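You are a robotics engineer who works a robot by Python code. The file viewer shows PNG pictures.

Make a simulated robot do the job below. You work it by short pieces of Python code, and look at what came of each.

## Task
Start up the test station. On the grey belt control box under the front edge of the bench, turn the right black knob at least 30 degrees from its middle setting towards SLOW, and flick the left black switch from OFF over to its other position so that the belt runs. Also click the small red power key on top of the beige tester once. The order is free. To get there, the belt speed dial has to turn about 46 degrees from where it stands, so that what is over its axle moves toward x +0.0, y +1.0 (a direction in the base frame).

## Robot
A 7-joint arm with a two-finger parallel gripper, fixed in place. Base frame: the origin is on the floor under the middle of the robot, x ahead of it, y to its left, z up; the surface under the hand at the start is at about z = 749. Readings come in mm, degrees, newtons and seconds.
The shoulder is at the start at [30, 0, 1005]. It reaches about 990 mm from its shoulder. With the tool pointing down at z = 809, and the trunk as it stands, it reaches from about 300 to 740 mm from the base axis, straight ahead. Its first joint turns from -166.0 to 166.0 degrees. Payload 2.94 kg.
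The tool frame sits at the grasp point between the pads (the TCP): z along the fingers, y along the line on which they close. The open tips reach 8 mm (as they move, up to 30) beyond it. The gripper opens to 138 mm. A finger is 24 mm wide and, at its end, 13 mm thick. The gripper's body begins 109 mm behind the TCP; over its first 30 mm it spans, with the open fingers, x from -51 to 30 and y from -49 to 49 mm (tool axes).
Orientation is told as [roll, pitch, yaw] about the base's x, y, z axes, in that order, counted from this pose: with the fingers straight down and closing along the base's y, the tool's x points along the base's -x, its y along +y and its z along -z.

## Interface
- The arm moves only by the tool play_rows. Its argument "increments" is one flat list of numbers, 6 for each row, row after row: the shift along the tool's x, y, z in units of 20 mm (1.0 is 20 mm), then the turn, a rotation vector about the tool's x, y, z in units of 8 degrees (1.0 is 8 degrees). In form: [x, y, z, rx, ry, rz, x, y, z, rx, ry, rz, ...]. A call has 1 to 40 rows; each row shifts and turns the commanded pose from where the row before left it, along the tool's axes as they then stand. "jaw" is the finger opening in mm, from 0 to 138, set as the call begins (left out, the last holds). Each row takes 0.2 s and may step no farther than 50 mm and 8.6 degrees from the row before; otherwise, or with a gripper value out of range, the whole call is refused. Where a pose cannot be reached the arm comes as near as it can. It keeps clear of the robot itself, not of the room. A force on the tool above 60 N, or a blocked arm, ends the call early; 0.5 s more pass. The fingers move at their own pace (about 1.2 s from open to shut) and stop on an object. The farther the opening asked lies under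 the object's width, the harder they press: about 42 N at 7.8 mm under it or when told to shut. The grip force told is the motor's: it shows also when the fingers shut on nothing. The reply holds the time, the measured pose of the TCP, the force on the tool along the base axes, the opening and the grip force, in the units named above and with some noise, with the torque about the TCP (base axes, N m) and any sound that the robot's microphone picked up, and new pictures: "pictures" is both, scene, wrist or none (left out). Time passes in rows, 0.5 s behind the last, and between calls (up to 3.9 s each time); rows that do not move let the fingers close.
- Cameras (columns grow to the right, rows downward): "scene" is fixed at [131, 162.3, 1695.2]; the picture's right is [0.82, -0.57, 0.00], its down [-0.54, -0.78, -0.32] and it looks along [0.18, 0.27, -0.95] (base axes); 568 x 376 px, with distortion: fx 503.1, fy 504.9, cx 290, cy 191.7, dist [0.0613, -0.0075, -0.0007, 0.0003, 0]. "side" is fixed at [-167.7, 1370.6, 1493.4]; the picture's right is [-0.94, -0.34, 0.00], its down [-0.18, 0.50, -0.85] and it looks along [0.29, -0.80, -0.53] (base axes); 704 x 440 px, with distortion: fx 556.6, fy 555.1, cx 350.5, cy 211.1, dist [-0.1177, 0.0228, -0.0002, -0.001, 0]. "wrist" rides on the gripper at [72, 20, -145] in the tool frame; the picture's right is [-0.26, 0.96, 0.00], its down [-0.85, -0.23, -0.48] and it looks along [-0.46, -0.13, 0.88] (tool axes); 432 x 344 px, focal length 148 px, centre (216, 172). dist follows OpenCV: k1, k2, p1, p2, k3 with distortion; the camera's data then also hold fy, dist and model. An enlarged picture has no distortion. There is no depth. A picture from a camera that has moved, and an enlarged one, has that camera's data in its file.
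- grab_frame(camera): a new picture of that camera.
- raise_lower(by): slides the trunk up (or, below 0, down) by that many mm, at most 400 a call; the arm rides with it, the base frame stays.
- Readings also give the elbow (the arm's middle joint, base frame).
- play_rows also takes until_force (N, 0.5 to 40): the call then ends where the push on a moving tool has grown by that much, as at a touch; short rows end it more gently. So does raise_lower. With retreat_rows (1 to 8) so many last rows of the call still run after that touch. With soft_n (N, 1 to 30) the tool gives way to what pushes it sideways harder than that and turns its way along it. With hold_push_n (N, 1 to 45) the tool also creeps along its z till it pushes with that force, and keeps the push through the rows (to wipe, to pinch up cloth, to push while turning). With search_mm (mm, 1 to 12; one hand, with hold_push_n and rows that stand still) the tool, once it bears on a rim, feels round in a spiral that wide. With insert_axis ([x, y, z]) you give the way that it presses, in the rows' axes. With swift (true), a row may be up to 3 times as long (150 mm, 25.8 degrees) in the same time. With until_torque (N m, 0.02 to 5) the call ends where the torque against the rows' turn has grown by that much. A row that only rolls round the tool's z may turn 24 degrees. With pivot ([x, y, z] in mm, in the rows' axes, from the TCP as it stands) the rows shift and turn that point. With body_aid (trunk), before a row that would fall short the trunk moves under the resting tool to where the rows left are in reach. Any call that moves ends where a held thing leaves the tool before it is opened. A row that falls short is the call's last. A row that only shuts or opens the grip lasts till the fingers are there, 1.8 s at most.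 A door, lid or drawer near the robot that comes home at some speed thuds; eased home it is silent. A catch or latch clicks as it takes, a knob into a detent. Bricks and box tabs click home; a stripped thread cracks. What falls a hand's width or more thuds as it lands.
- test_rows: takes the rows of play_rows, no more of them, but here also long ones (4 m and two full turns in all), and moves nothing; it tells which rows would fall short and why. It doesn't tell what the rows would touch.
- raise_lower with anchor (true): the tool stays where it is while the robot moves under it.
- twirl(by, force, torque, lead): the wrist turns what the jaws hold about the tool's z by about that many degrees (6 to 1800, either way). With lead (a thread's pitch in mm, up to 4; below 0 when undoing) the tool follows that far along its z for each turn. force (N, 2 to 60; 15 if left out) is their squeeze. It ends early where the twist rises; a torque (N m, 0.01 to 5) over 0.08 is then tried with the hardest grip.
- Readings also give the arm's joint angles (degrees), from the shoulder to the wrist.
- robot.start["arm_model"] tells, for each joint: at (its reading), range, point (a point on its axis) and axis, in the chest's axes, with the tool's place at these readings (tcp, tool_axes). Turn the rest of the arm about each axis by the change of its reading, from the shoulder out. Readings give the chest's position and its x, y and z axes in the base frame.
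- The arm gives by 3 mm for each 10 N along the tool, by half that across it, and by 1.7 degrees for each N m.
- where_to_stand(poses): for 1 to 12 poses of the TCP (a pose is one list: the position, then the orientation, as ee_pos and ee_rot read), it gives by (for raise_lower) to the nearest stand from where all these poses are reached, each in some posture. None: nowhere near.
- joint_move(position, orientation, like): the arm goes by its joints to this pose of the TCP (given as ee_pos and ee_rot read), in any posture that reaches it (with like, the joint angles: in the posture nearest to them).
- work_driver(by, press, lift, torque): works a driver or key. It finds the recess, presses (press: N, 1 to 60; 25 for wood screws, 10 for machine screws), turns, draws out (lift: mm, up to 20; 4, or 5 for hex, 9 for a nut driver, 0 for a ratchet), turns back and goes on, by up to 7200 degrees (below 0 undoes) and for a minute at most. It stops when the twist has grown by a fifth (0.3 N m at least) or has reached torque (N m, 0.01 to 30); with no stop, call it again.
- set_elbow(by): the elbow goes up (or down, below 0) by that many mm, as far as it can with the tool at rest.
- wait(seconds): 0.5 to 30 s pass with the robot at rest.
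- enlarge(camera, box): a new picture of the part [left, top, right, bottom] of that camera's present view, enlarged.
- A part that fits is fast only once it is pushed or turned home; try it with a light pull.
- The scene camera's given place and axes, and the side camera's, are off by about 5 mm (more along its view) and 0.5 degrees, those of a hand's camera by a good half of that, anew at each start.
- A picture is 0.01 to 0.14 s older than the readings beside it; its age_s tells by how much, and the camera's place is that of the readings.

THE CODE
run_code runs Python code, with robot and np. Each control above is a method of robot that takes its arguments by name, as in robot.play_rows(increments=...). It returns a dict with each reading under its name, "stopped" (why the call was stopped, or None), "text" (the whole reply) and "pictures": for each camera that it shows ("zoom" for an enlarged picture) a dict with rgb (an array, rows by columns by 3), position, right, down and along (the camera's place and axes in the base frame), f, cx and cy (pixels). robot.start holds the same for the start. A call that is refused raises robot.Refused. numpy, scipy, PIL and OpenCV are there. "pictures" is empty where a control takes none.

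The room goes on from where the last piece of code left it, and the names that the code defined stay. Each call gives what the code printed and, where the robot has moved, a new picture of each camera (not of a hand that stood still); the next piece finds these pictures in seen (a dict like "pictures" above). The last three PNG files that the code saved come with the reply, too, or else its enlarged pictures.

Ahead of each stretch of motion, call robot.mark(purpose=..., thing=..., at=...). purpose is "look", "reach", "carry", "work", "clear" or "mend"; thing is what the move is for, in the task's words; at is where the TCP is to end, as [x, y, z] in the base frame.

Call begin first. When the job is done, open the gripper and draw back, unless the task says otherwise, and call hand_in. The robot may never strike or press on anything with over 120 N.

Request:
begin()

```text
The code runs in /workdir/runs/start0.
time_s: 0.0
ee_pos: [461.5, 215.4, 1058.4]
ee_rot: [0.0, 0.0, 0.0]
force: [1.0, -1.0, -0.4]
torque: [0.01, 0.04, -0.02]
grip_width: 138.2
finger_force: 0.1
joint angles: [-30.2, 15.9, -4.7, 81.8, 1.3, 82.4, 25.6]
elbow: [142.1, 65.4, 1344.1]
trunk travel left (down, up): [-225.0, 229.0]
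chest position: [0.4, -0.8, 1004.5]
chest axes: [[1.0, -0.0002, 0.0], [0.0002, 1.0, 0.0], [0.0, 0.0, 1.0]]
at 0 s; pictures: scene, wrist, side
```

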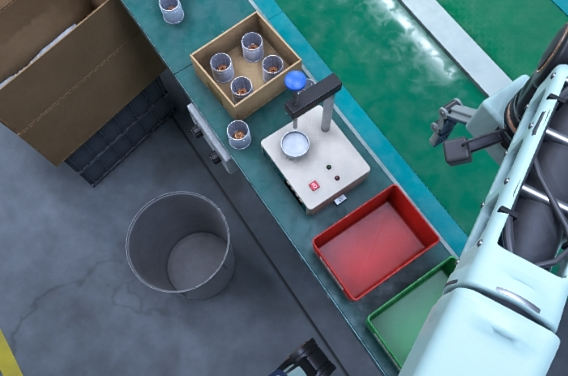

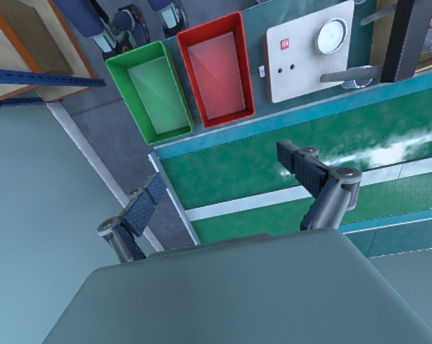

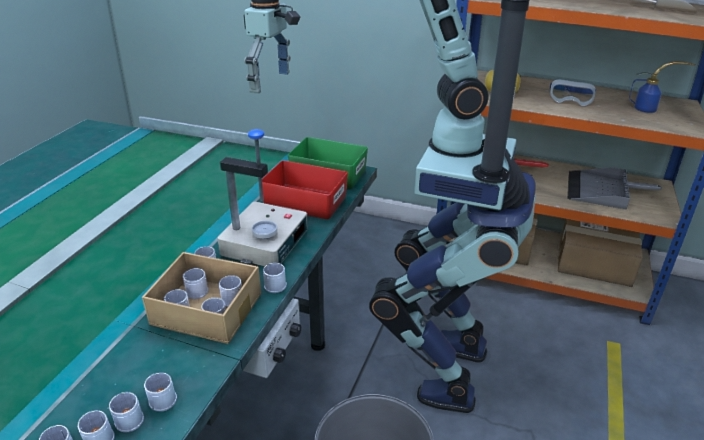

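```python
import json
print({k:(v if k not in('pictures','text') else None) for k,v in robot.start.items()})
from PIL import Image
def save(p,name,s=1):
    im=Image.fromarray(p['rgb'].astype('uint8'))
    if s!=1: im=im.resize((int(im.width*s),int(im.height*s)),Image.LANCZOS)
    im.save(name)
z1=robot.enlarge(camera='side',box=[230,285,320,385])['pictures']['zoom']
z2=robot.enlarge(camera='scene',box=[170,90,260,185])['pictures']['zoom']
z3=robot.enlarge(camera='scene',box=[250,65,380,225])['pictures']['zoom']
for i,z in enumerate([z1,z2,z3]):
    print({k:v for k,v in z.items() if k!='rgb'}, z['rgb'].shape)
    save(z,f'z{i}.png')
```

```text
{'stopped': None, 'text': None, 'time_s': 0.0, 'ee_pos': [461.5, 215.4, 1058.4], 'ee_rot': [0.0, 0.0, 0.0], 'force': [1.0, -1.0, -0.4], 'torque': [0.01, 0.04, -0.02], 'grip_width': 138.2, 'finger_force': 0.1, 'joint angles': [-30.2, 15.9, -4.7, 81.8, 1.3, 82.4, 25.6], 'elbow': [142.1, 65.4, 1344.1], 'trunk travel left (down, up)': [-225.0, 229.0], 'chest position': [0.4, -0.8, 1004.5], 'chest axes': [[1.0, -0.0002, 0.0], [0.0002, 1.0, 0.0], [0.0, 0.0, 1.0]], 'pictures': None, 'arm_model': {'at': [-30.24, 15.86, -4.67, 81.82, 1.27, 82.37, 25.61], 'range': [[-164.0, 164.0], [-84.0, 118.0], [-147.0, 147.0], [2.0, 147.0], [-164.0, 164.0], [-115.0, 115.0], [-172.0, 172.0]], 'point': [[30.0, 0.0, -140.0], [30.0, 0.0, 0.0], [55.5, 14.9, 103.9], [144.7, 63.7, 337.0], [248.6, 114.2, 356.0], [461.4, 216.1, 324.4], [461.4, 216.1, 254.4]], 'axis': [[0.0, 0.0, -1.0], [-0.5036, 0.8639, 0.0], [0.2361, 0.1376, 0.9619], [-0.4343, 0.9005, -0.0222], [0.894, 0.4279, -0.1327], [-0.4318, 0.902, -0.0004], [0.0003, -0.0003, -1.0]], 'slides': [False, False, False, False, False, False, False], 'tcp': [461.5, 216.0, 52.4], 'tool_axes': [[-1.0, 0.0005, -0.0003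], [0.0005, 1.0, -0.0003], [0.0003, -0.0003, -1.0]]}}
{'position': array([-167.7, 1370.6, 1493.4]), 'right': array([-0.9389, -0.3441,  0.    ]), 'down': array([-0.1825,  0.4981, -0.8477]), 'along': array([ 0.2917, -0.7959, -0.5305]), 'f': 2384.0, 'cx': 679.8, 'cy': -318.3, 'age_s': 0.044} (442, 704, 3)
{'position': array([ 131. ,  162.3, 1695.2]), 'right': array([ 0.8241, -0.5664,  0.    ]), 'down': array([-0.5358, -0.7796, -0.3242]), 'along': array([ 0.1836,  0.2672, -0.946 ]), 'f': 2006.5, 'cx': 582.1, 'cy': 402.8, 'age_s': 0.047} (377, 568, 3)
{'position': array([ 131. ,  162.3, 1695.2]), 'right': array([ 0.8241, -0.5664,  0.    ]), 'down': array([-0.5358, -0.7796, -0.3242]), 'along': array([ 0.1836,  0.2672, -0.946 ]), 'f': 1192.2, 'cx': 224.8, 'cy': 297.9, 'age_s': 0.047} (377, 568, 3)
at 0 s; pictures: z0.png, z1.png, z2.png
```

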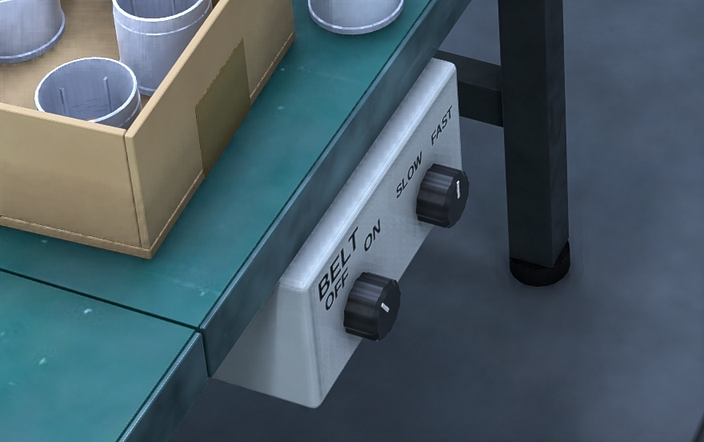

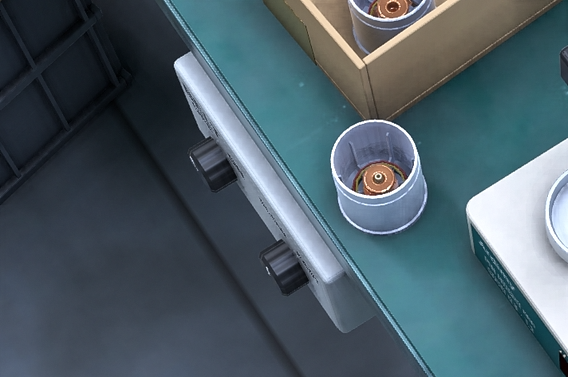

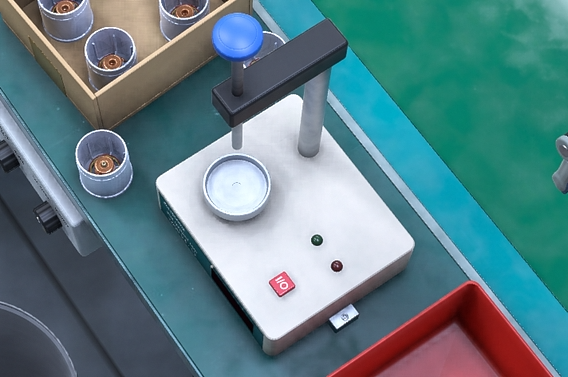

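```python
za=robot.enlarge(camera='side',box=[255,315,315,370])['pictures']['zoom']
zb=robot.enlarge(camera='scene',box=[180,115,240,175])['pictures']['zoom']
zc=robot.enlarge(camera='side',box=[220,185,320,270])['pictures']['zoom']
for i,z in enumerate([za,zb,zc]):
    print({k:v for k,v in z.items() if k!='rgb'}, z['rgb'].shape)
    save(z,f'z{i}.png',2)
```

```text
{'position': array([-167.7, 1370.6, 1493.4]), 'right': array([-0.9389, -0.3441,  0.    ]), 'down': array([-0.1825,  0.4981, -0.8477]), 'along': array([ 0.2917, -0.7959, -0.5305]), 'f': 4328.3, 'cx': 866.5, 'cy': -813.8, 'age_s': 0.044} (442, 704, 3)
{'position': array([ 131. ,  162.3, 1695.2]), 'right': array([ 0.8241, -0.5664,  0.    ]), 'down': array([-0.5358, -0.7796, -0.3242]), 'along': array([ 0.1836,  0.2672, -0.946 ]), 'f': 3172.4, 'cx': 786.9, 'cy': 480.8, 'age_s': 0.047} (377, 568, 3)
{'position': array([-167.7, 1370.6, 1493.4]), 'right': array([-0.9389, -0.3441,  0.    ]), 'down': array([-0.1825,  0.4981, -0.8477]), 'along': array([ 0.2917, -0.7959, -0.5305]), 'f': 2862.8, 'cx': 768.5, 'cy': 135.5, 'age_s': 0.044} (442, 704, 3)
at 0 s; pictures: z0.png, z1.png, z2.png
```

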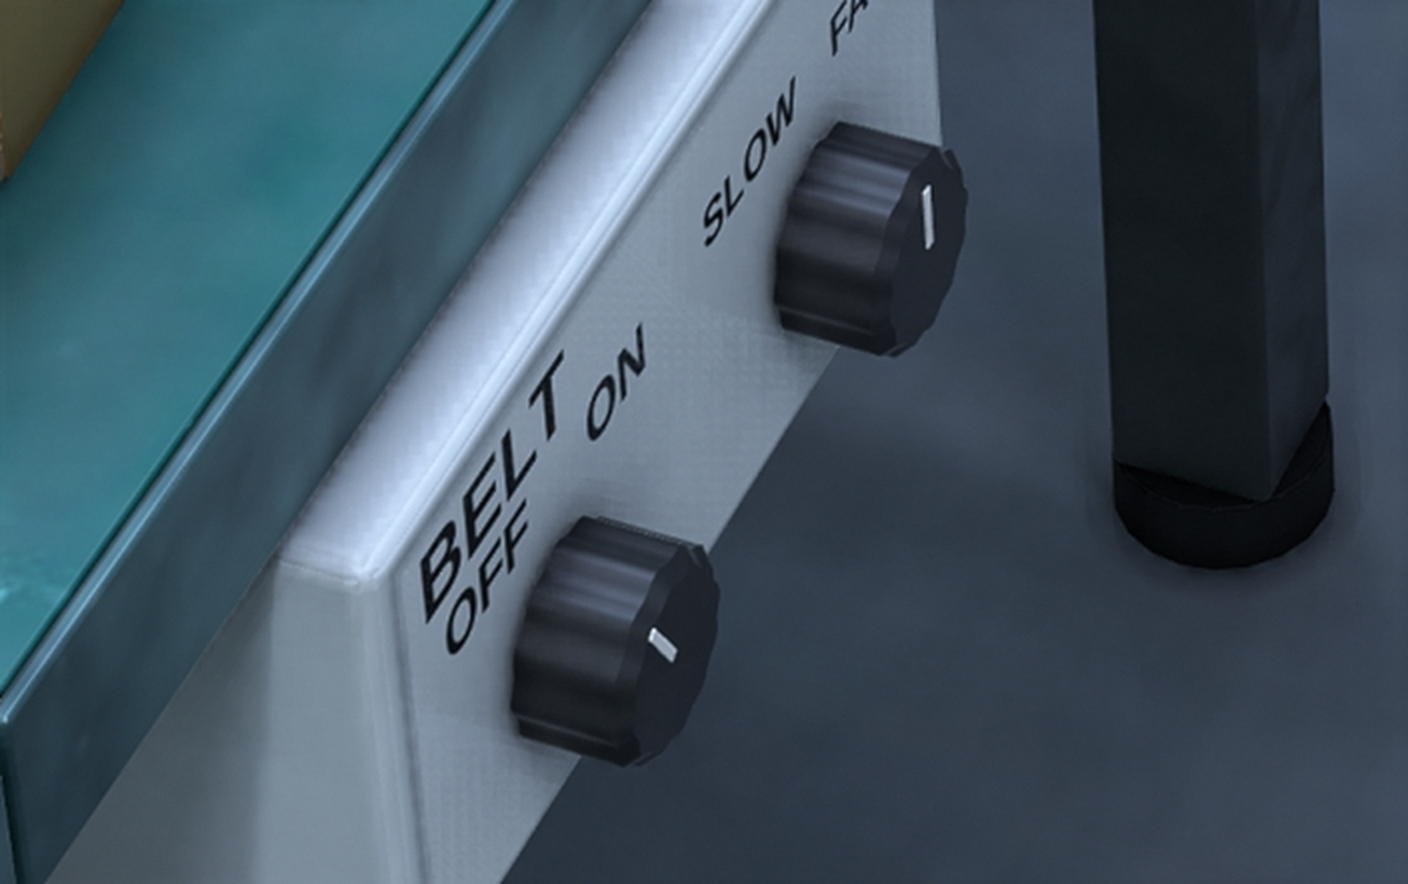

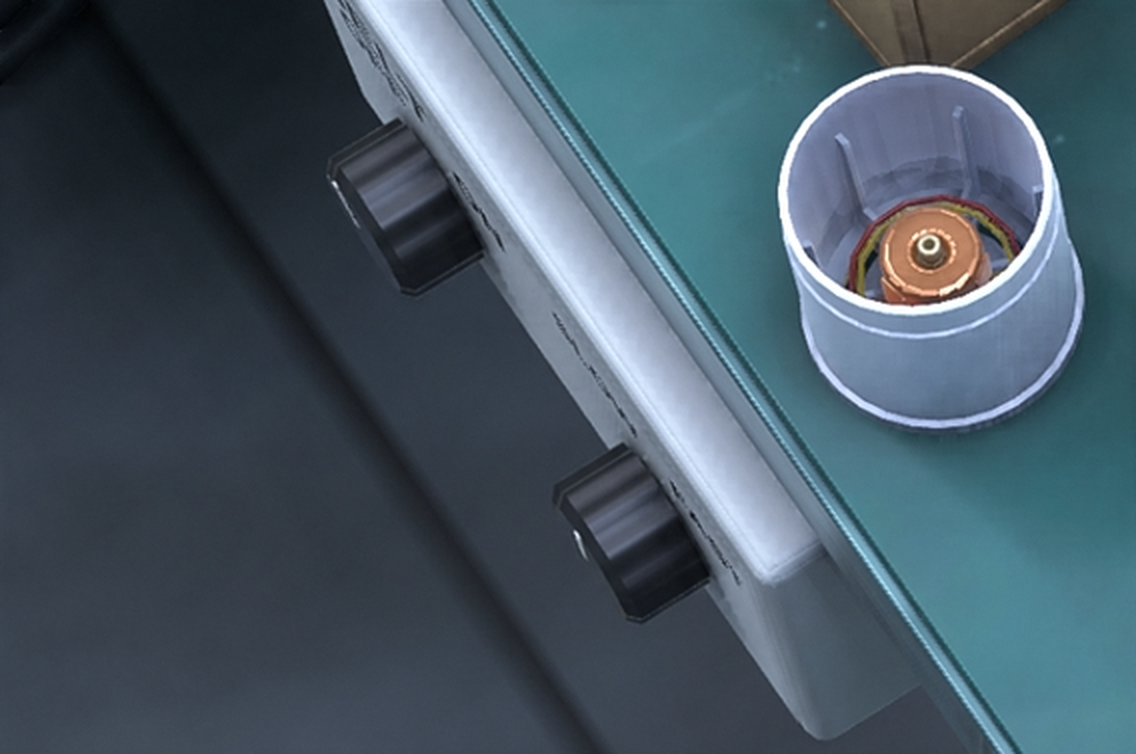

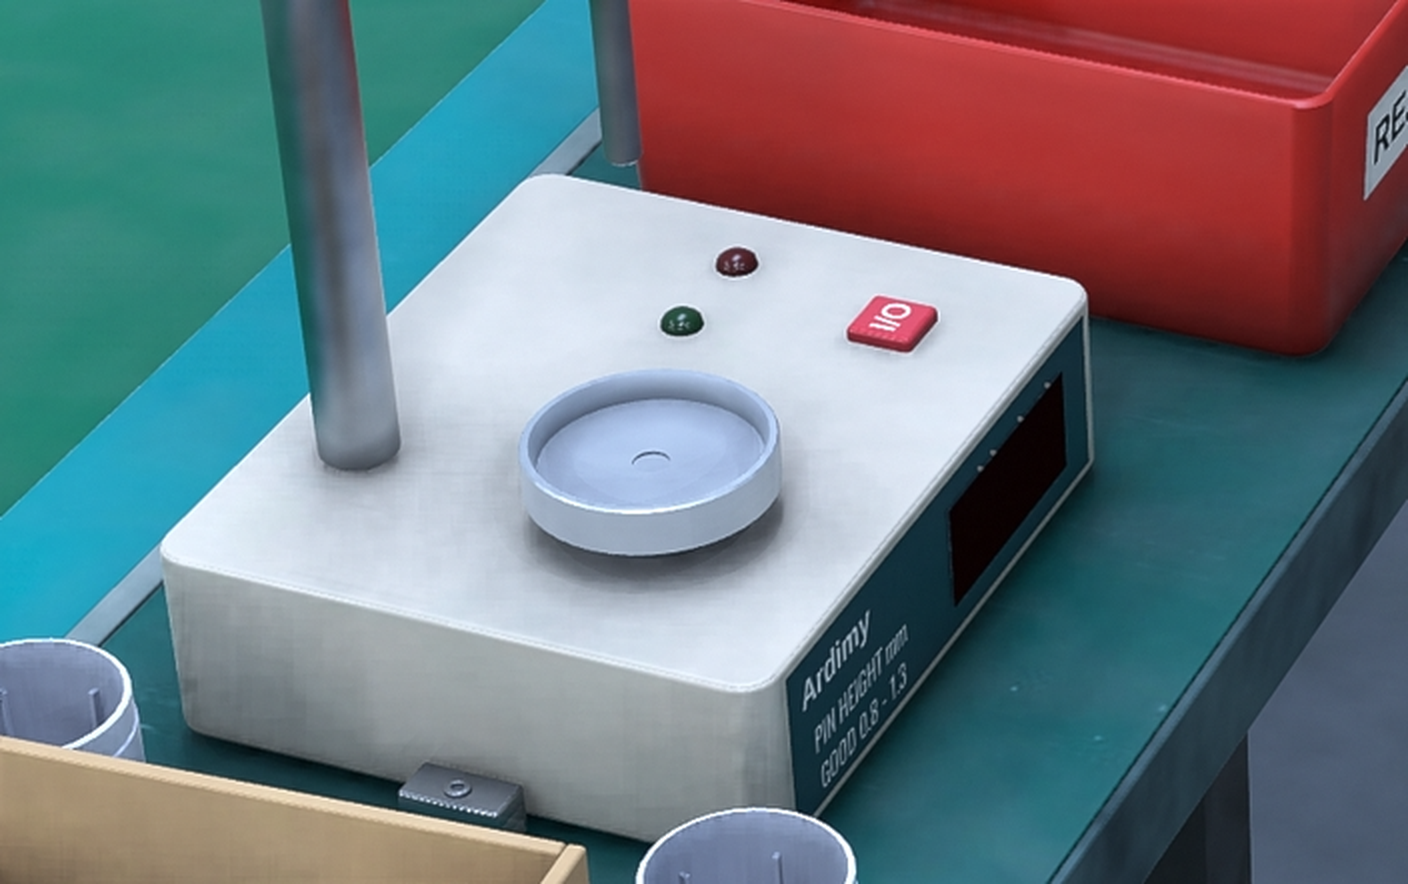

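```python
def ray(p,u,v):
    d=np.array(p['along'])+np.array(p['right'])*(u-p['cx'])/p['f']+np.array(p['down'])*(v-p['cy'])/p['f']
    return np.array(p['position'],float), d/np.linalg.norm(d)
def tri(*rs):
    A=np.zeros((3,3));b=np.zeros(3)
    for o,d in rs:
        M=np.eye(3)-np.outer(d,d);A+=M;b+=M@o
    x=np.linalg.solve(A,b)
    return x.round(1),[round(float(np.linalg.norm(np.cross(x-o,d))),1) for o,d in rs]
def proj(p,X):
    d=np.array(X,float)-p['position']; zz=d@p['along']
    return np.array([p['cx']+p['f']*(d@p['right'])/zz,p['cy']+p['f']*(d@p['down'])/zz])
def onplane(r,ax,val):
    o,d=r; return (o+d*(val-o[ax])/d[ax]).round(1)
print('L mark',tri(ray(za,663/2,645/2),ray(zb,342/2,200/2)))
print('R mark',tri(ray(za,928/2,217/2),ray(zb,580/2,545/2)))
print('L face ctr',tri(ray(za,676/2,657/2),ray(zb,364/2,228/2)))
print('R face ctr',tri(ray(za,926/2,252/2),ray(zb,589/2,556/2)))
print('key',tri(ray(zc,892/2,318/2),ray(z3,282,284)))
print('green led',tri(ray(zc,682/2,320/2),ray(z3,316.5,240)))
print('red led',tri(ray(zc,737/2,261/2),ray(z3,337,266)))
print('dish',tri(ray(zc,650/2,459/2),ray(z3,236,186)))
print('box corner TL front',tri(ray(z1,308,290),ray(z2,175,63)))
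print('box corner TR front',tri(ray(z1,452,63),ray(z2,327,280)))
print('blue knob',tri(ray(z3,237,33),ray(robot.start['pictures']['side'],256,133)))
for uv in [(0,697),(245,360),(490,0)]:
    print(onplane(ray(za,uv[0]/2,uv[1]/2),2,749))
for uv in [(475,0),(1000,750)]:
    print(onplane(ray(zb,uv[0]/2,uv[1]/2),2,749))
```

```text
L mark (array([227.5, 692. , 672.4]), [2.8, 2.8])
R mark (array([227.6, 611.6, 672.6]), [2.7, 2.7])
L face ctr (array([228.3, 688.2, 666.2]), [3.0, 3.0])
R face ctr (array([228.4, 611.7, 666.1]), [2.8, 2.8])
key (array([346.4, 398.2, 799.6]), [2.6, 2.6])
green led (array([391.6, 413.4, 798.4]), [2.6, 2.6])
red led (array([391.9, 386. , 798.1]), [2.8, 2.8])
dish (array([361.3, 484.3, 812.4]), [2.7, 2.7])
box corner TL front (array([245.6, 727.7, 712.6]), [3.7, 3.7])
box corner TR front (array([246.9, 571.3, 714.2]), [2.4, 2.4])
blue knob (array([ 359.3,  484.7, 1043. ]), [3.8, 3.8])
[255.2 788.1 749. ]
[254.4 731.7 749. ]
[255.5 666.2 749. ]
[259.8 672.3 749. ]
[259.4 510.8 749. ]
at 0 s; pictures: none, as the robot has not moved
```

```python
g1=robot.enlarge(camera='side',box=[215,0,325,105])['pictures']['zoom']
g2=robot.enlarge(camera='scene',box=[415,70,535,180])['pictures']['zoom']
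g3=robot.enlarge(camera='wrist',box=[250,0,420,120])['pictures']['zoom']
for i,z in enumerate([g1,g2,g3]):
    print({k:v for k,v in z.items() if k!='rgb'}, z['rgb'].shape)
    save(z,f'z{i}.png',2)
```

```text
{'position': array([-167.7, 1370.6, 1493.4]), 'right': array([-0.9389, -0.3441,  0.    ]), 'down': array([-0.1825,  0.4981, -0.8477]), 'along': array([ 0.2917, -0.7959, -0.5305]), 'f': 2235.2, 'cx': 681.7, 'cy': 870.4, 'age_s': 0.044} (442, 704, 3)
{'position': array([ 131. ,  162.3, 1695.2]), 'right': array([ 0.8241, -0.5664,  0.    ]), 'down': array([-0.5358, -0.7796, -0.3242]), 'along': array([ 0.1836,  0.2672, -0.946 ]), 'f': 1738.9, 'cx': -348.0, 'cy': 415.8, 'age_s': 0.047} (377, 568, 3)
{'position': array([ 390.1,  235.7, 1202.5]), 'right': array([ 0.263 ,  0.9648, -0.0015]), 'down': array([ 0.8481, -0.2305,  0.4771]), 'along': array([ 0.46  , -0.1268, -0.8788]), 'f': 375.4, 'cx': -86.4, 'cy': 437.1, 'age_s': 0.03} (344, 432, 3)
at 0 s; pictures: z0.png, z1.png, z2.png
```

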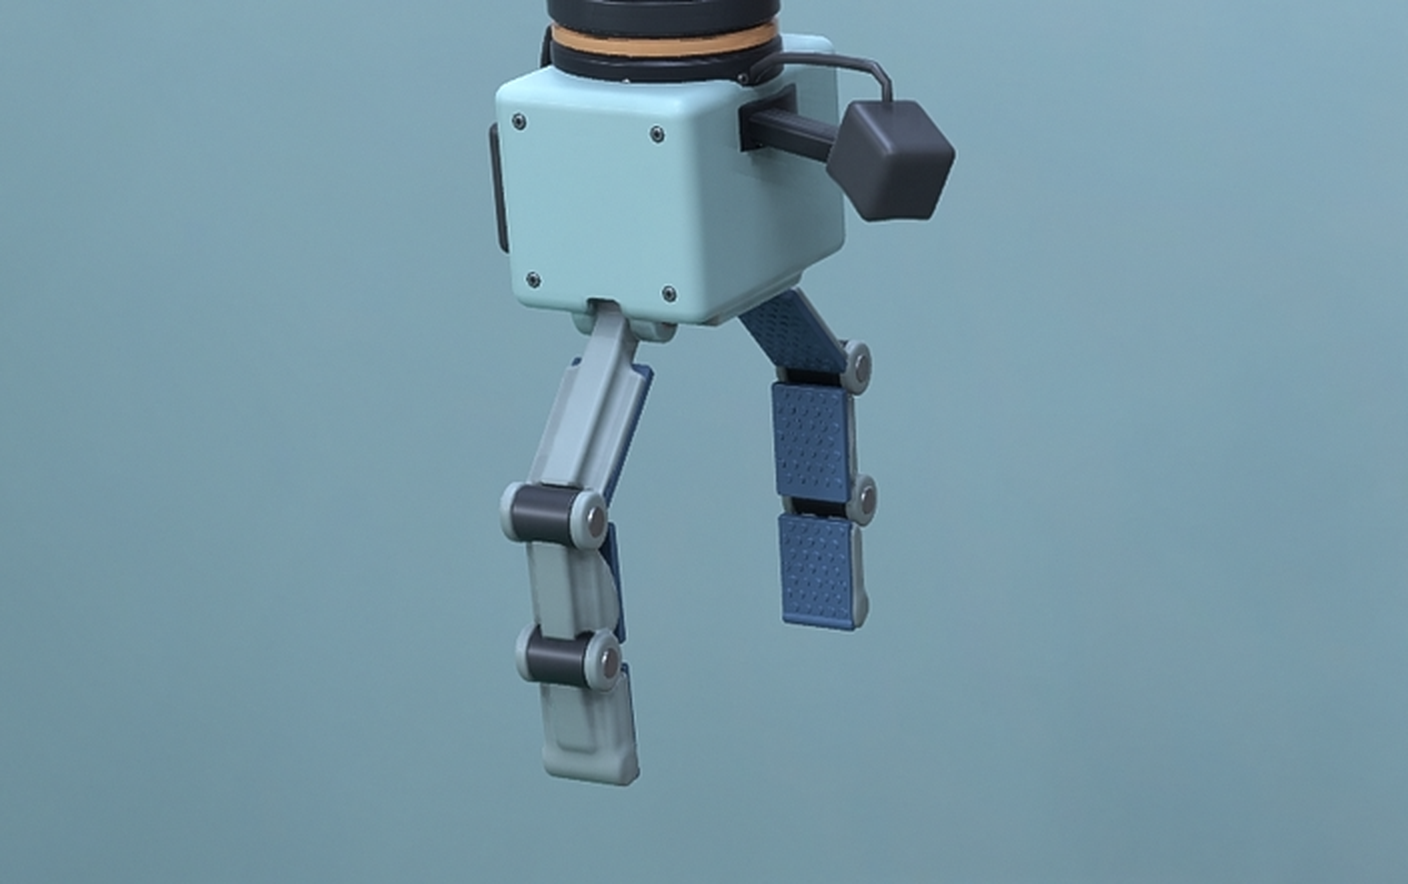

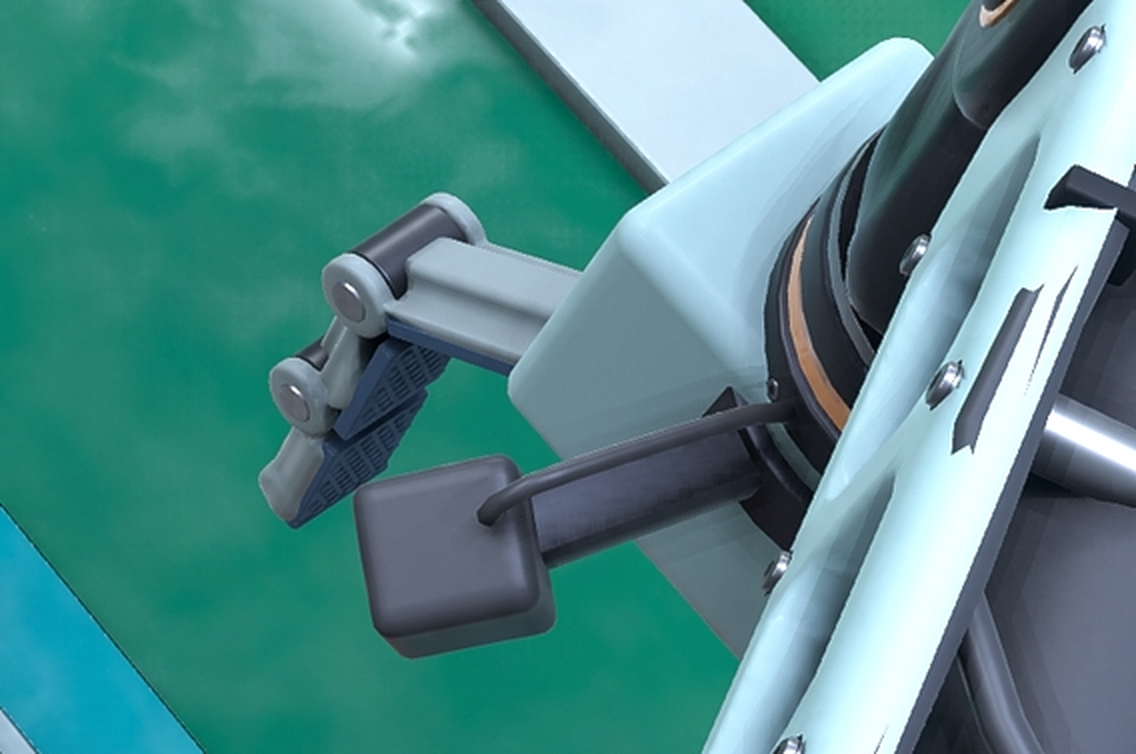

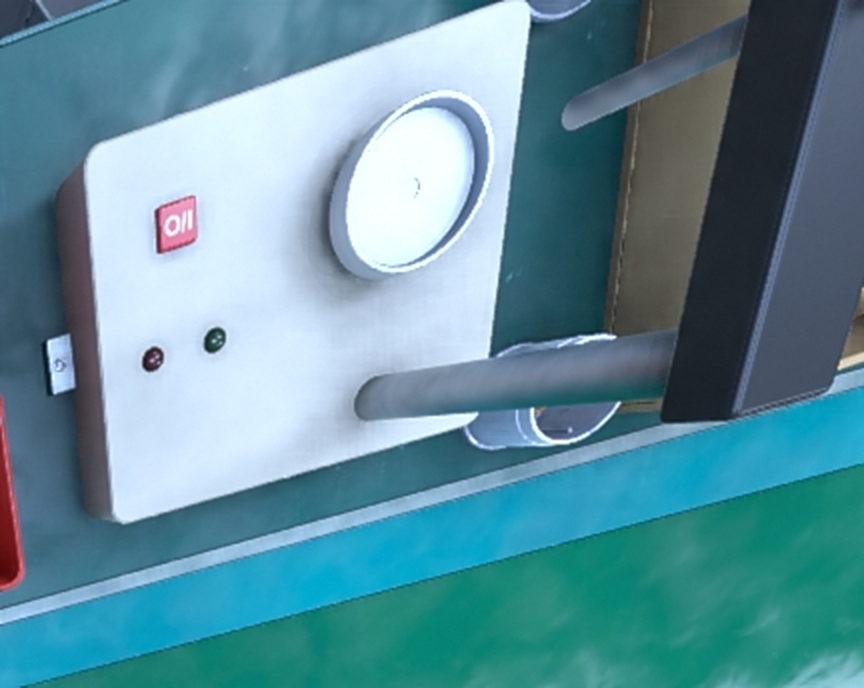

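```python
rw=ray(g3,178/2,224/2)
print('key3',tri(ray(zc,892/2,318/2),ray(z3,282,284),rw))
print('key side+wrist',tri(ray(zc,892/2,318/2),rw), 'scene+wrist',tri(ray(z3,282,284),rw))
print(onplane(rw,2,800))
print('dish',tri(ray(zc,650/2,459/2),ray(g3,415/2,187/2)),tri(ray(z3,236,186),ray(g3,415/2,187/2)))
T=np.array([461.5,215.4,1058.4])
for X in [T+[-12,69,-8],T+[12,69,-8],T+[-12,-69,-8],T+[12,-69,-8],T+[-72,20,145]]:
    print(X,proj(g1,X)*2,proj(g2,X)*2)
# hinge caps (+y finger, -x side)
print('hinge1',tri(ray(g1,597/2,520/2),ray(g2,346/2,302/2)))
print('hinge2',tri(ray(g1,610/2,663/2),ray(g2,290/2,402/2)))
print('tip',tri(ray(g1,638/2,773/2),ray(g2,295/2,526/2)))
sc=robot.start['pictures']['scene'];sd=robot.start['pictures']['side']
print({k:v for k,v in sc.items() if k!='rgb'})
# post & bin
print('arm ends',tri(ray(z3,225,100),ray(sd,264,166)),tri(ray(z3,335,35),ray(sd,224,161)))
for z in (250,300,350,400,450):
    print(z,[onplane(ray(sc,*uv),2,z) for uv in [(178,191),(178,293),(126,242),(230,242)]],[onplane(ray(sd,*uv),2,z) for uv in [(375,396),(316,436),(433,436)]])
```

```text
key3 (array([345. , 398.5, 800.7]), [1.9, 3.7, 2.0])
key side+wrist (array([343.1, 398.9, 799.9]), [0.2, 0.2]) scene+wrist (array([344.9, 394.1, 814.4]), [1.1, 1.1])
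[342.9 398.7 800. ]
dish (array([357.8, 484.7, 812.4]), [0.4, 0.4]) (array([359.5, 479.3, 823.8]), [2.2, 2.2])
[ 449.5  284.4 1050.4] [644.64644797 769.04406682] [262.97807622 549.85049933]
[ 473.5  284.4 1050.4] [570.25998781 759.11268266] [354.48862542 488.2191632 ]
[ 449.5  146.4 1050.4] [854.25234863 624.69763069] [ 725.4785662  1097.52351018]
[ 473.5  146.4 1050.4] [784.66595637 616.27108808] [ 818.98781508 1028.8839057 ]
[ 389.5  235.4 1203.4] [877.71978959 196.90515281] [425.45975016 596.02786159]
hinge1 (array([ 452.3,  298.1, 1127.2]), [2.8, 2.8])
hinge2 (array([ 452.8,  297.5, 1086.6]), [2.8, 2.8])
tip (array([ 455.2,  283.8, 1049.8]), [3.1, 3.1])
{'position': array([ 131. ,  162.3, 1695.2]), 'right': array([ 0.8241, -0.5664,  0.    ]), 'down': array([-0.5358, -0.7796, -0.3242]), 'along': array([ 0.1836,  0.2672, -0.946 ]), 'f': 503.1, 'cx': 290.0, 'cy': 191.7, 'fy': 504.9, 'dist': array([ 0.0613, -0.0075, -0.0007,  0.0003,  0.    ]), 'model': 'radial', 'age_s': 0.047}
arm ends (array([349. , 482.8, 970.4]), [3.5, 3.5]) (array([442.7, 483.2, 965.9]), [3.4, 3.4])
250 [array([132.4, 765.1, 250. ]), array([-23., 500., 250.]), array([-73.7, 714.6, 250. ]), array([177.9, 541.6, 250. ])] [array([122.8, 382.2, 250. ]), array([225.6, 554.1, 250. ]), array([-55.5, 451. , 250. ])]
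300 [array([132.3, 744.2, 300. ]), array([-17.6, 488.3, 300. ]), array([-66.7, 695.5, 300. ]), array([176.3, 528.5, 300. ])] [array([111.1, 421.9, 300. ]), array([209.8, 586.9, 300. ]), array([-60., 488., 300.])]
350 [array([132.3, 723.4, 350. ]), array([-12.3, 476.6, 350. ]), array([-59.6, 676.4, 350. ]), array([174.6, 515.4, 350. ])] [array([ 99.5, 461.7, 350. ]), array([194. , 619.7, 350. ]), array([-64.5, 525. , 350. ])]
400 [array([132.2, 702.5, 400. ]), array([ -7., 465., 400.]), array([-52.5, 657.2, 400. ]), array([173. , 502.3, 400. ])] [array([ 87.8, 501.4, 400. ]), array([178.2, 652.6, 400. ]), array([-69., 562., 400.])]
450 [array([132.2, 681.7, 450. ]), array([ -1.7, 453.3, 450. ]), array([-45.4, 638.1, 450. ]), array([171.4, 489.1, 450. ])] [array([ 76.1, 541.2, 450. ]), array([162.3, 685.4, 450. ]), array([-73.5, 599. , 450. ])]
at 0 s; pictures: none, as the robot has not moved
```

```python
from scipy.spatial.transform import Rotation as Rot, Slerp
R0=np.diag([-1.,1,-1])
def RofE(e): return Rot.from_euler('xyz',e,degrees=True).as_matrix()@R0
def EofR(R):
    import warnings
    with warnings.catch_warnings():
        warnings.simplefilter('ignore')
        return Rot.from_matrix(R@R0.T).as_euler('xyz',degrees=True)
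def rv(v): return Rot.from_rotvec(np.radians(v)).as_matrix()
def rows_from(p0,Rs0,poses):
    out=[];p=np.array(p0,float);R=Rs0
    for q,Q in poses:
        out+=list(R.T@(np.array(q)-p)/20)+list(np.degrees(Rot.from_matrix(R.T@Q).as_rotvec())/8)
        p=np.array(q,float);R=Q
    return [float(x) for x in out]
def bez(P,t):
    P=[np.array(p,float) for p in P]
    while len(P)>1: P=[a*(1-t)+b*t for a,b in zip(P[:-1],P[1:])]
    return P[0]
def ease(t): return 0.5*t+0.5*(3*t*t-2*t**3)
def path(P,Ra,Rb,n,r0=0,r1=1):
    sl=Slerp([0,1],Rot.from_matrix([Ra,Rb]))
    o=[]
    for i in range(1,n+1):
        t=ease(i/n); s=np.clip((i/n-r0)/(r1-r0),0,1)
        o.append((bez(P,t),sl(ease(s)).as_matrix()))
    return o
def stats(rows):
    a=np.array(rows).reshape(-1,6); return len(a),(np.linalg.norm(a[:,:3],axis=1).max()*20).round(1),(np.linalg.norm(a[:,3:],axis=1).max()*8).round(1)
def Rk(roll): return rv([roll,0,0])@rv([0,-90,0])@R0   # tool z=+x; roll about base x
for rolls in [(0,-46,0,75),(23,-23,-35,40),(90,44,44,120),(-90,-136,-136,-60),(180,134,134,210)]:
    ps=[[222,612,666]+list(EofR(Rk(rolls[0]))),[222,612,666]+list(EofR(Rk(rolls[1]))),[222,688,666]+list(EofR(Rk(rolls[2]))),[222,688,666]+list(EofR(Rk(rolls[3]))),[160,688,666]+list(EofR(Rk(rolls[3])))]
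    r=robot.where_to_stand(poses=[[float(x) for x in p] for p in ps]); print(rolls,r['text'])
cur_p=np.array(robot.start['ee_pos']);cur_R=RofE(robot.start['ee_rot'])
pa=path([cur_p,[400,330,1030],[343,399,960],[343,399,865]],cur_R,R0,10)
rows=rows_from(cur_p,cur_R,pa);print(stats(rows));print(robot.test_rows(increments=rows)['text'])
```

```text
(0, -46, 0, 75) by: None
(23, -23, -35, 40) by: None
(90, 44, 44, 120) by: None
(-90, -136, -136, -60) by: None
(180, 134, 134, 210) by: None
(10, np.float64(39.7), np.float64(0.0))
every row is in reach
at 0 s; pictures: scene, wrist, side
```

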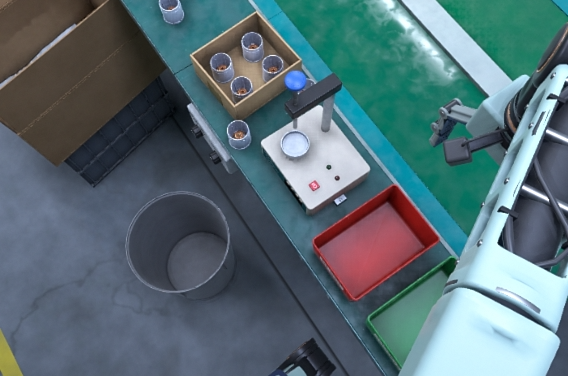

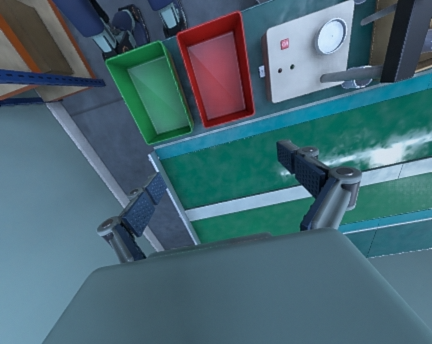

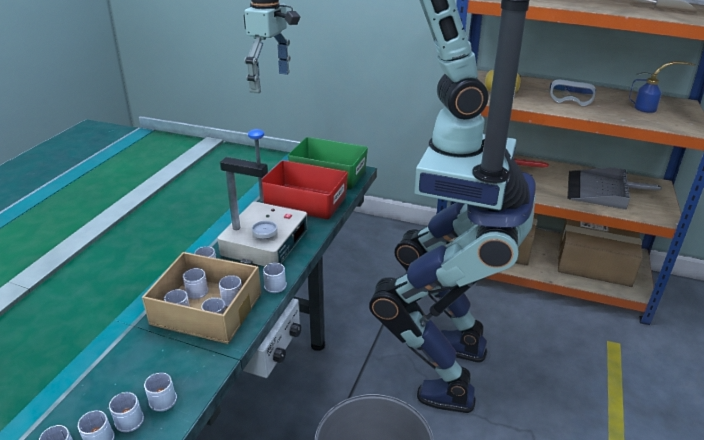

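```python
am=robot.start['arm_model']
AT=np.array(am['at']);PT=np.array(am['point']);AX=np.array(am['axis']);RG=np.array(am['range'])
AX=AX/np.linalg.norm(AX,axis=1)[:,None]
TCP0=np.array(am['tcp']);TA=np.array(am['tool_axes']).T
def fk(q,chest=np.array([0.4,-0.8,1004.5])):
    R=np.eye(3);t=np.zeros(3);pts=[]
    for i in range(7):
        pts.append(R@PT[i]+t+chest)
        Ri=rv(AX[i]*(q[i]-AT[i]))
        t=t+R@(PT[i]-Ri@PT[i]);R=R@Ri
    return R@TCP0+t+chest,R@TA,np.array(pts)
for j4 in (2,5,10,15,20,30,40):
    q=AT.copy();q[3]=j4;_,_,pts=fk(q);print(j4,np.linalg.norm(pts[5]-pts[1]).round(1))
for p in ([222,612,666],[170,612,666],[222,688,666],[200,688,666],[180,688,666]):
    for roll in (0,90):
        print(p,roll,robot.where_to_stand(poses=[[float(x) for x in p+list(EofR(Rk(roll)))]])['text'])
```

```text
2 711.1
5 712.3
10 713.3
15 712.9
20 711.1
30 703.5
40 690.6
[222, 612, 666] 0 by: -200.0
[222, 612, 666] 90 by: -200.0
[170, 612, 666] 0 by: -200.0
[170, 612, 666] 90 by: -200.0
[222, 688, 666] 0 by: None
[222, 688, 666] 90 by: None
[200, 688, 666] 0 by: None
[200, 688, 666] 90 by: None
[180, 688, 666] 0 by: None
[180, 688, 666] 90 by: None
at 0 s; pictures: scene, wrist, side
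```

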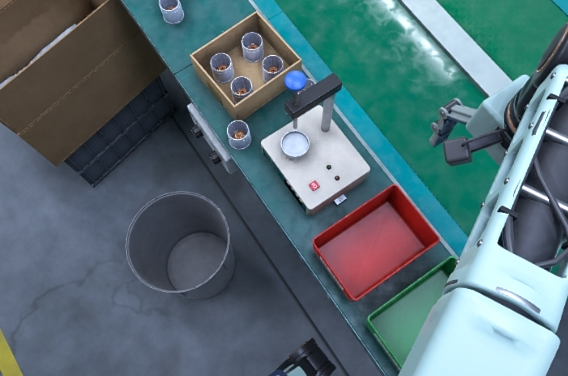

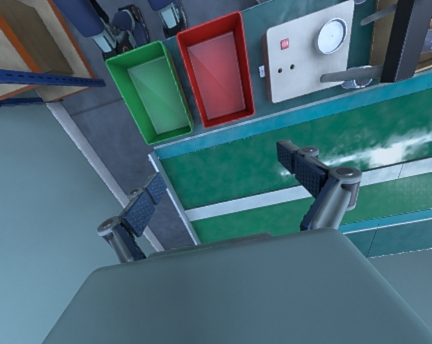

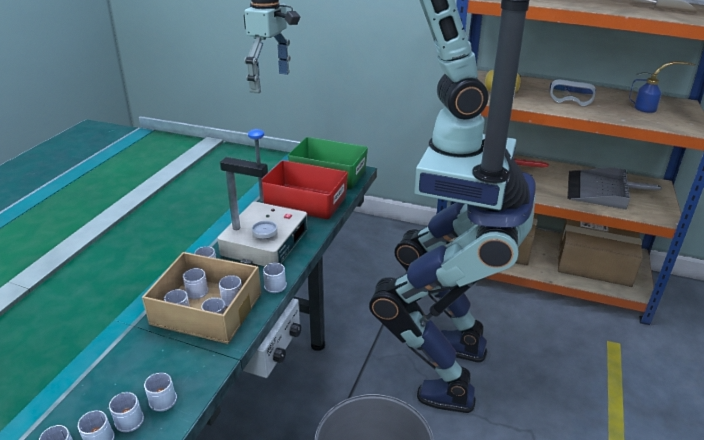

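```python
for X in (226,):
    a=onplane(ray(za,654/2,631/2),0,X);b=onplane(ray(za,672/2,658/2),0,X);print('L mark',a,b,np.degrees(np.arctan2(a[1]-b[1],a[2]-b[2])))
    a=onplane(ray(za,927/2,188/2),0,X);b=onplane(ray(za,929/2,247/2),0,X);print('R mark',a,b,np.degrees(np.arctan2(a[1]-b[1],a[2]-b[2])))
for nm,uv in dict(OFF=(487,578),ON=(616,383),SLOW=(750,162)).items(): print(nm,onplane(ray(za,uv[0]/2,uv[1]/2),0,247))
# knob size from scene
for uv in [(328,168),(408,296),(400,120),(483,256),(554,492),(636,623),(622,445),(709,582)]: print(uv,onplane(ray(zb,uv[0]/2,uv[1]/2),2,666))
from PIL import ImageDraw
def overlay(p,name,knobs,r=16,depth=22,s=2):
    im=Image.fromarray(p['rgb'].astype('uint8'));im=im.resize((im.width*s,im.height*s),Image.LANCZOS);d=ImageDraw.Draw(im)
    for k in knobs:
        for dx,rr,c in ((0,r-2,'red'),(2,r,'yellow'),(depth,r,'cyan')):
            pts=[tuple((proj(p,np.array(k)+[dx,rr*np.cos(a),rr*np.sin(a)])+0.5)*s) for a in np.linspace(0,2*np.pi,60)]
            d.line(pts,fill=c)
    im.save(name)
overlay(za,'o0.png',[onplane(ray(za,676/2,657/2),0,226),onplane(ray(za,926/2,252/2),0,226)])
from scipy.optimize import least_squares
def ik(p,R,q0,chest):
    def f(q):
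        P,Q,_=fk(q,chest)
        return np.r_[P-p,np.degrees(Rot.from_matrix(Q@R.T).as_rotvec())*5,0.01*(q-q0),0.02*q[2]]
    s=least_squares(f,np.clip(q0,RG[:,0]+.1,RG[:,1]-.1),bounds=(RG[:,0],RG[:,1]))
    return s.x.round(1),np.abs(s.fun[:6]).max().round(2)
ch=np.array([0.4,-0.8,1004.5])
qk,e=ik(np.array([343,399,830]),R0,AT,ch);print(qk,e,fk(qk)[2][3])
ch2=ch-[0,0,215]
for roll in (-90,0,90):
    print(roll,ik(np.array([222,612,666]),Rk(roll),np.array([-90,60,0,50,80,90,90.+roll]),ch2),ik(np.array([222,612,666]),Rk(roll),np.array([-90,60,0,50,-80,90,90.+roll]),ch2))
```

```text
L mark [226.  691.3 673.9] [226.  687.5 665.2] 23.594820569881385
R mark [226.  609.  675.3] [226.  609.5 665. ] -2.779166864072093
OFF [247.  695.2 679.5]
ON [247.  658.9 679.2]
SLOW [247.  618.6 681.7]
(328, 168) [231.9 703.3 666. ]
(408, 296) [230.7 673.6 666. ]
(400, 120) [247.5 704.1 666. ]
(483, 256) [245.8 672.7 666. ]
(554, 492) [232.4 626.6 666. ]
(636, 623) [231.2 597.3 666. ]
(622, 445) [246.9 627.5 666. ]
(709, 582) [245.8 596.6 666. ]
[-52.3  30.9  -0.4  98.2   0.3  51.   51.8] 0.0 [ 161.55400547  168.58259737 1295.86079925]
-90 (array([-110.2,   70.8,  -23.4,   66.8,  -65.9,   83.2,   42.3]), np.float64(0.0)) (array([-97.9,  68.4,  -0.8,  66.9, -84.1,  94.9,  45.4]), np.float64(0.0))
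0 (array([-110.2,   70.9,  -23.4,   66.8,  -65.9,   83.2,  132.3]), np.float64(0.0)) (array([-97.9,  68.4,  -0.8,  66.8, -84.1,  94.9, 135.4]), np.float64(0.0))
90 (array([-128.4,  116.7, -111.9,   66.9,   36.1,   69.3,  172. ]), np.float64(0.02)) (array([-128.4,  116.7, -111.9,   66.9,   36.1,   69.2,  172. ]), np.float64(0.03))
at 0 s; pictures: o0.png
```

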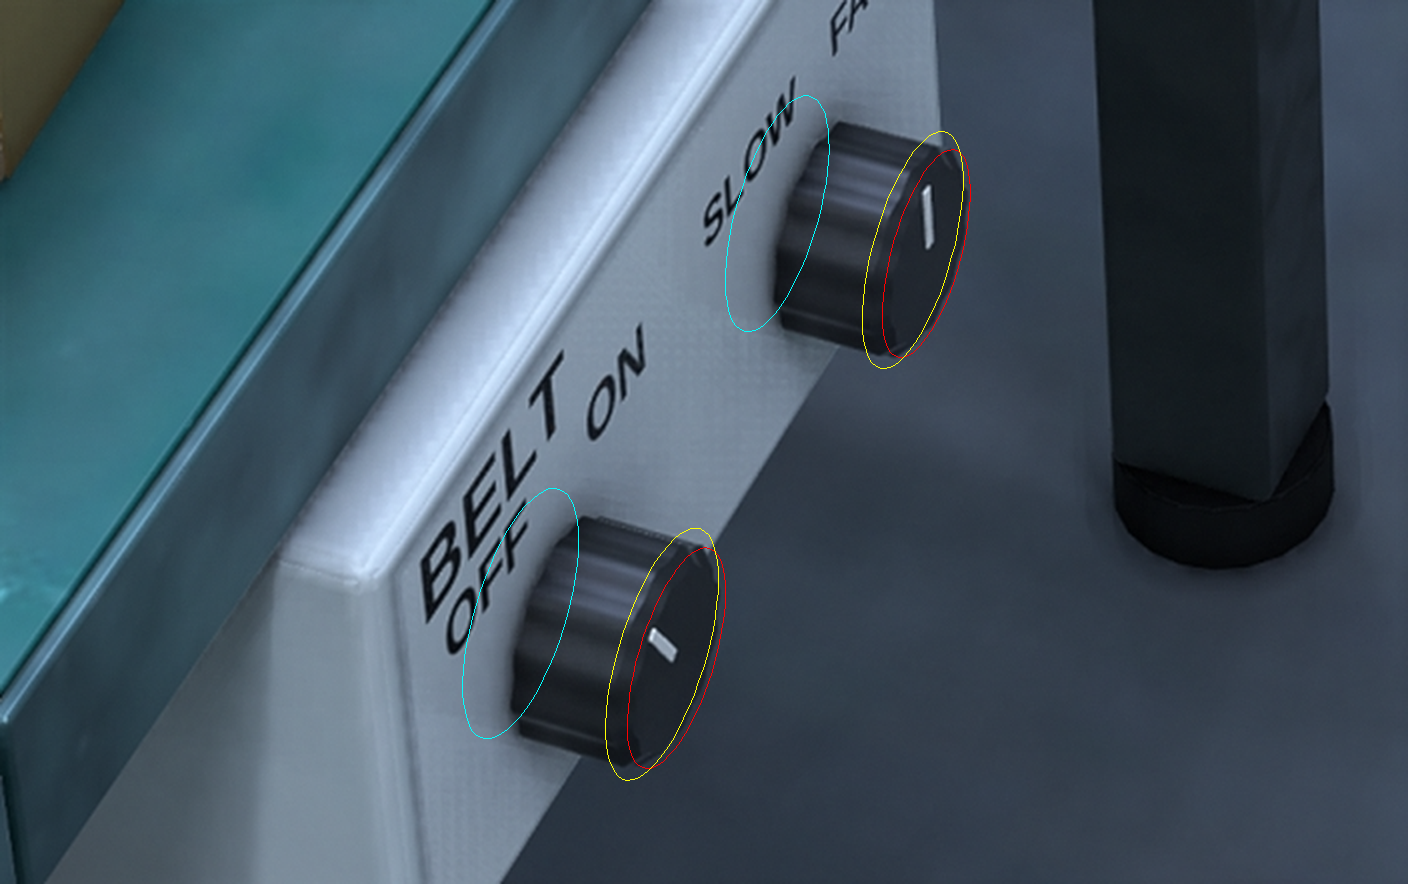

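```python
robot.mark(purpose='reach',thing='red power key',at=[343,399,855])
pa=path([cur_p,[400,320,1020],[343,399,940],[343,399,855]],cur_R,R0,11)
rows=rows_from(cur_p,cur_R,pa);print(stats(rows))
r=robot.play_rows(increments=rows,jaw=0);print(r['text'])
h1=robot.enlarge(camera='side',box=[255,170,320,230])['pictures']['zoom']
h2=robot.enlarge(camera='wrist',box=[150,100,280,220])['pictures']['zoom']
h3=robot.enlarge(camera='scene',box=[280,140,370,215])['pictures']['zoom']
for i,z in enumerate([h1,h2,h3]): save(z,f'z{i}.png',2)
```

```text
(11, np.float64(37.5), np.float64(0.0))
time_s: 2.8
ee_pos: [342.8, 399.7, 853.5]
ee_rot: [-0.3, 0.1, -0.2]
force: [-0.1, 0.4, -0.2]
torque: [0.03, -0.03, 0.02]
grip_width: 0.0
finger_force: 30.3
joint angles: [-49.7, 29.1, 3.2, 96.6, -2.2, 54.5, 53.8]
elbow: [161.2, 158.2, 1306.1]
joints allow a turn about the tool's z of: [160.0, -270.0]
trunk travel left (down, up): [-225.0, 229.0]
chest position: [0.4, -0.8, 1004.5]
chest axes: [[1.0, 0.0, 0.0001], [0.0, 1.0, 0.0001], [-0.0001, -0.0001, 1.0]]
at 3 s; pictures: scene, wrist, side, z0.png, z1.png, z2.png
```

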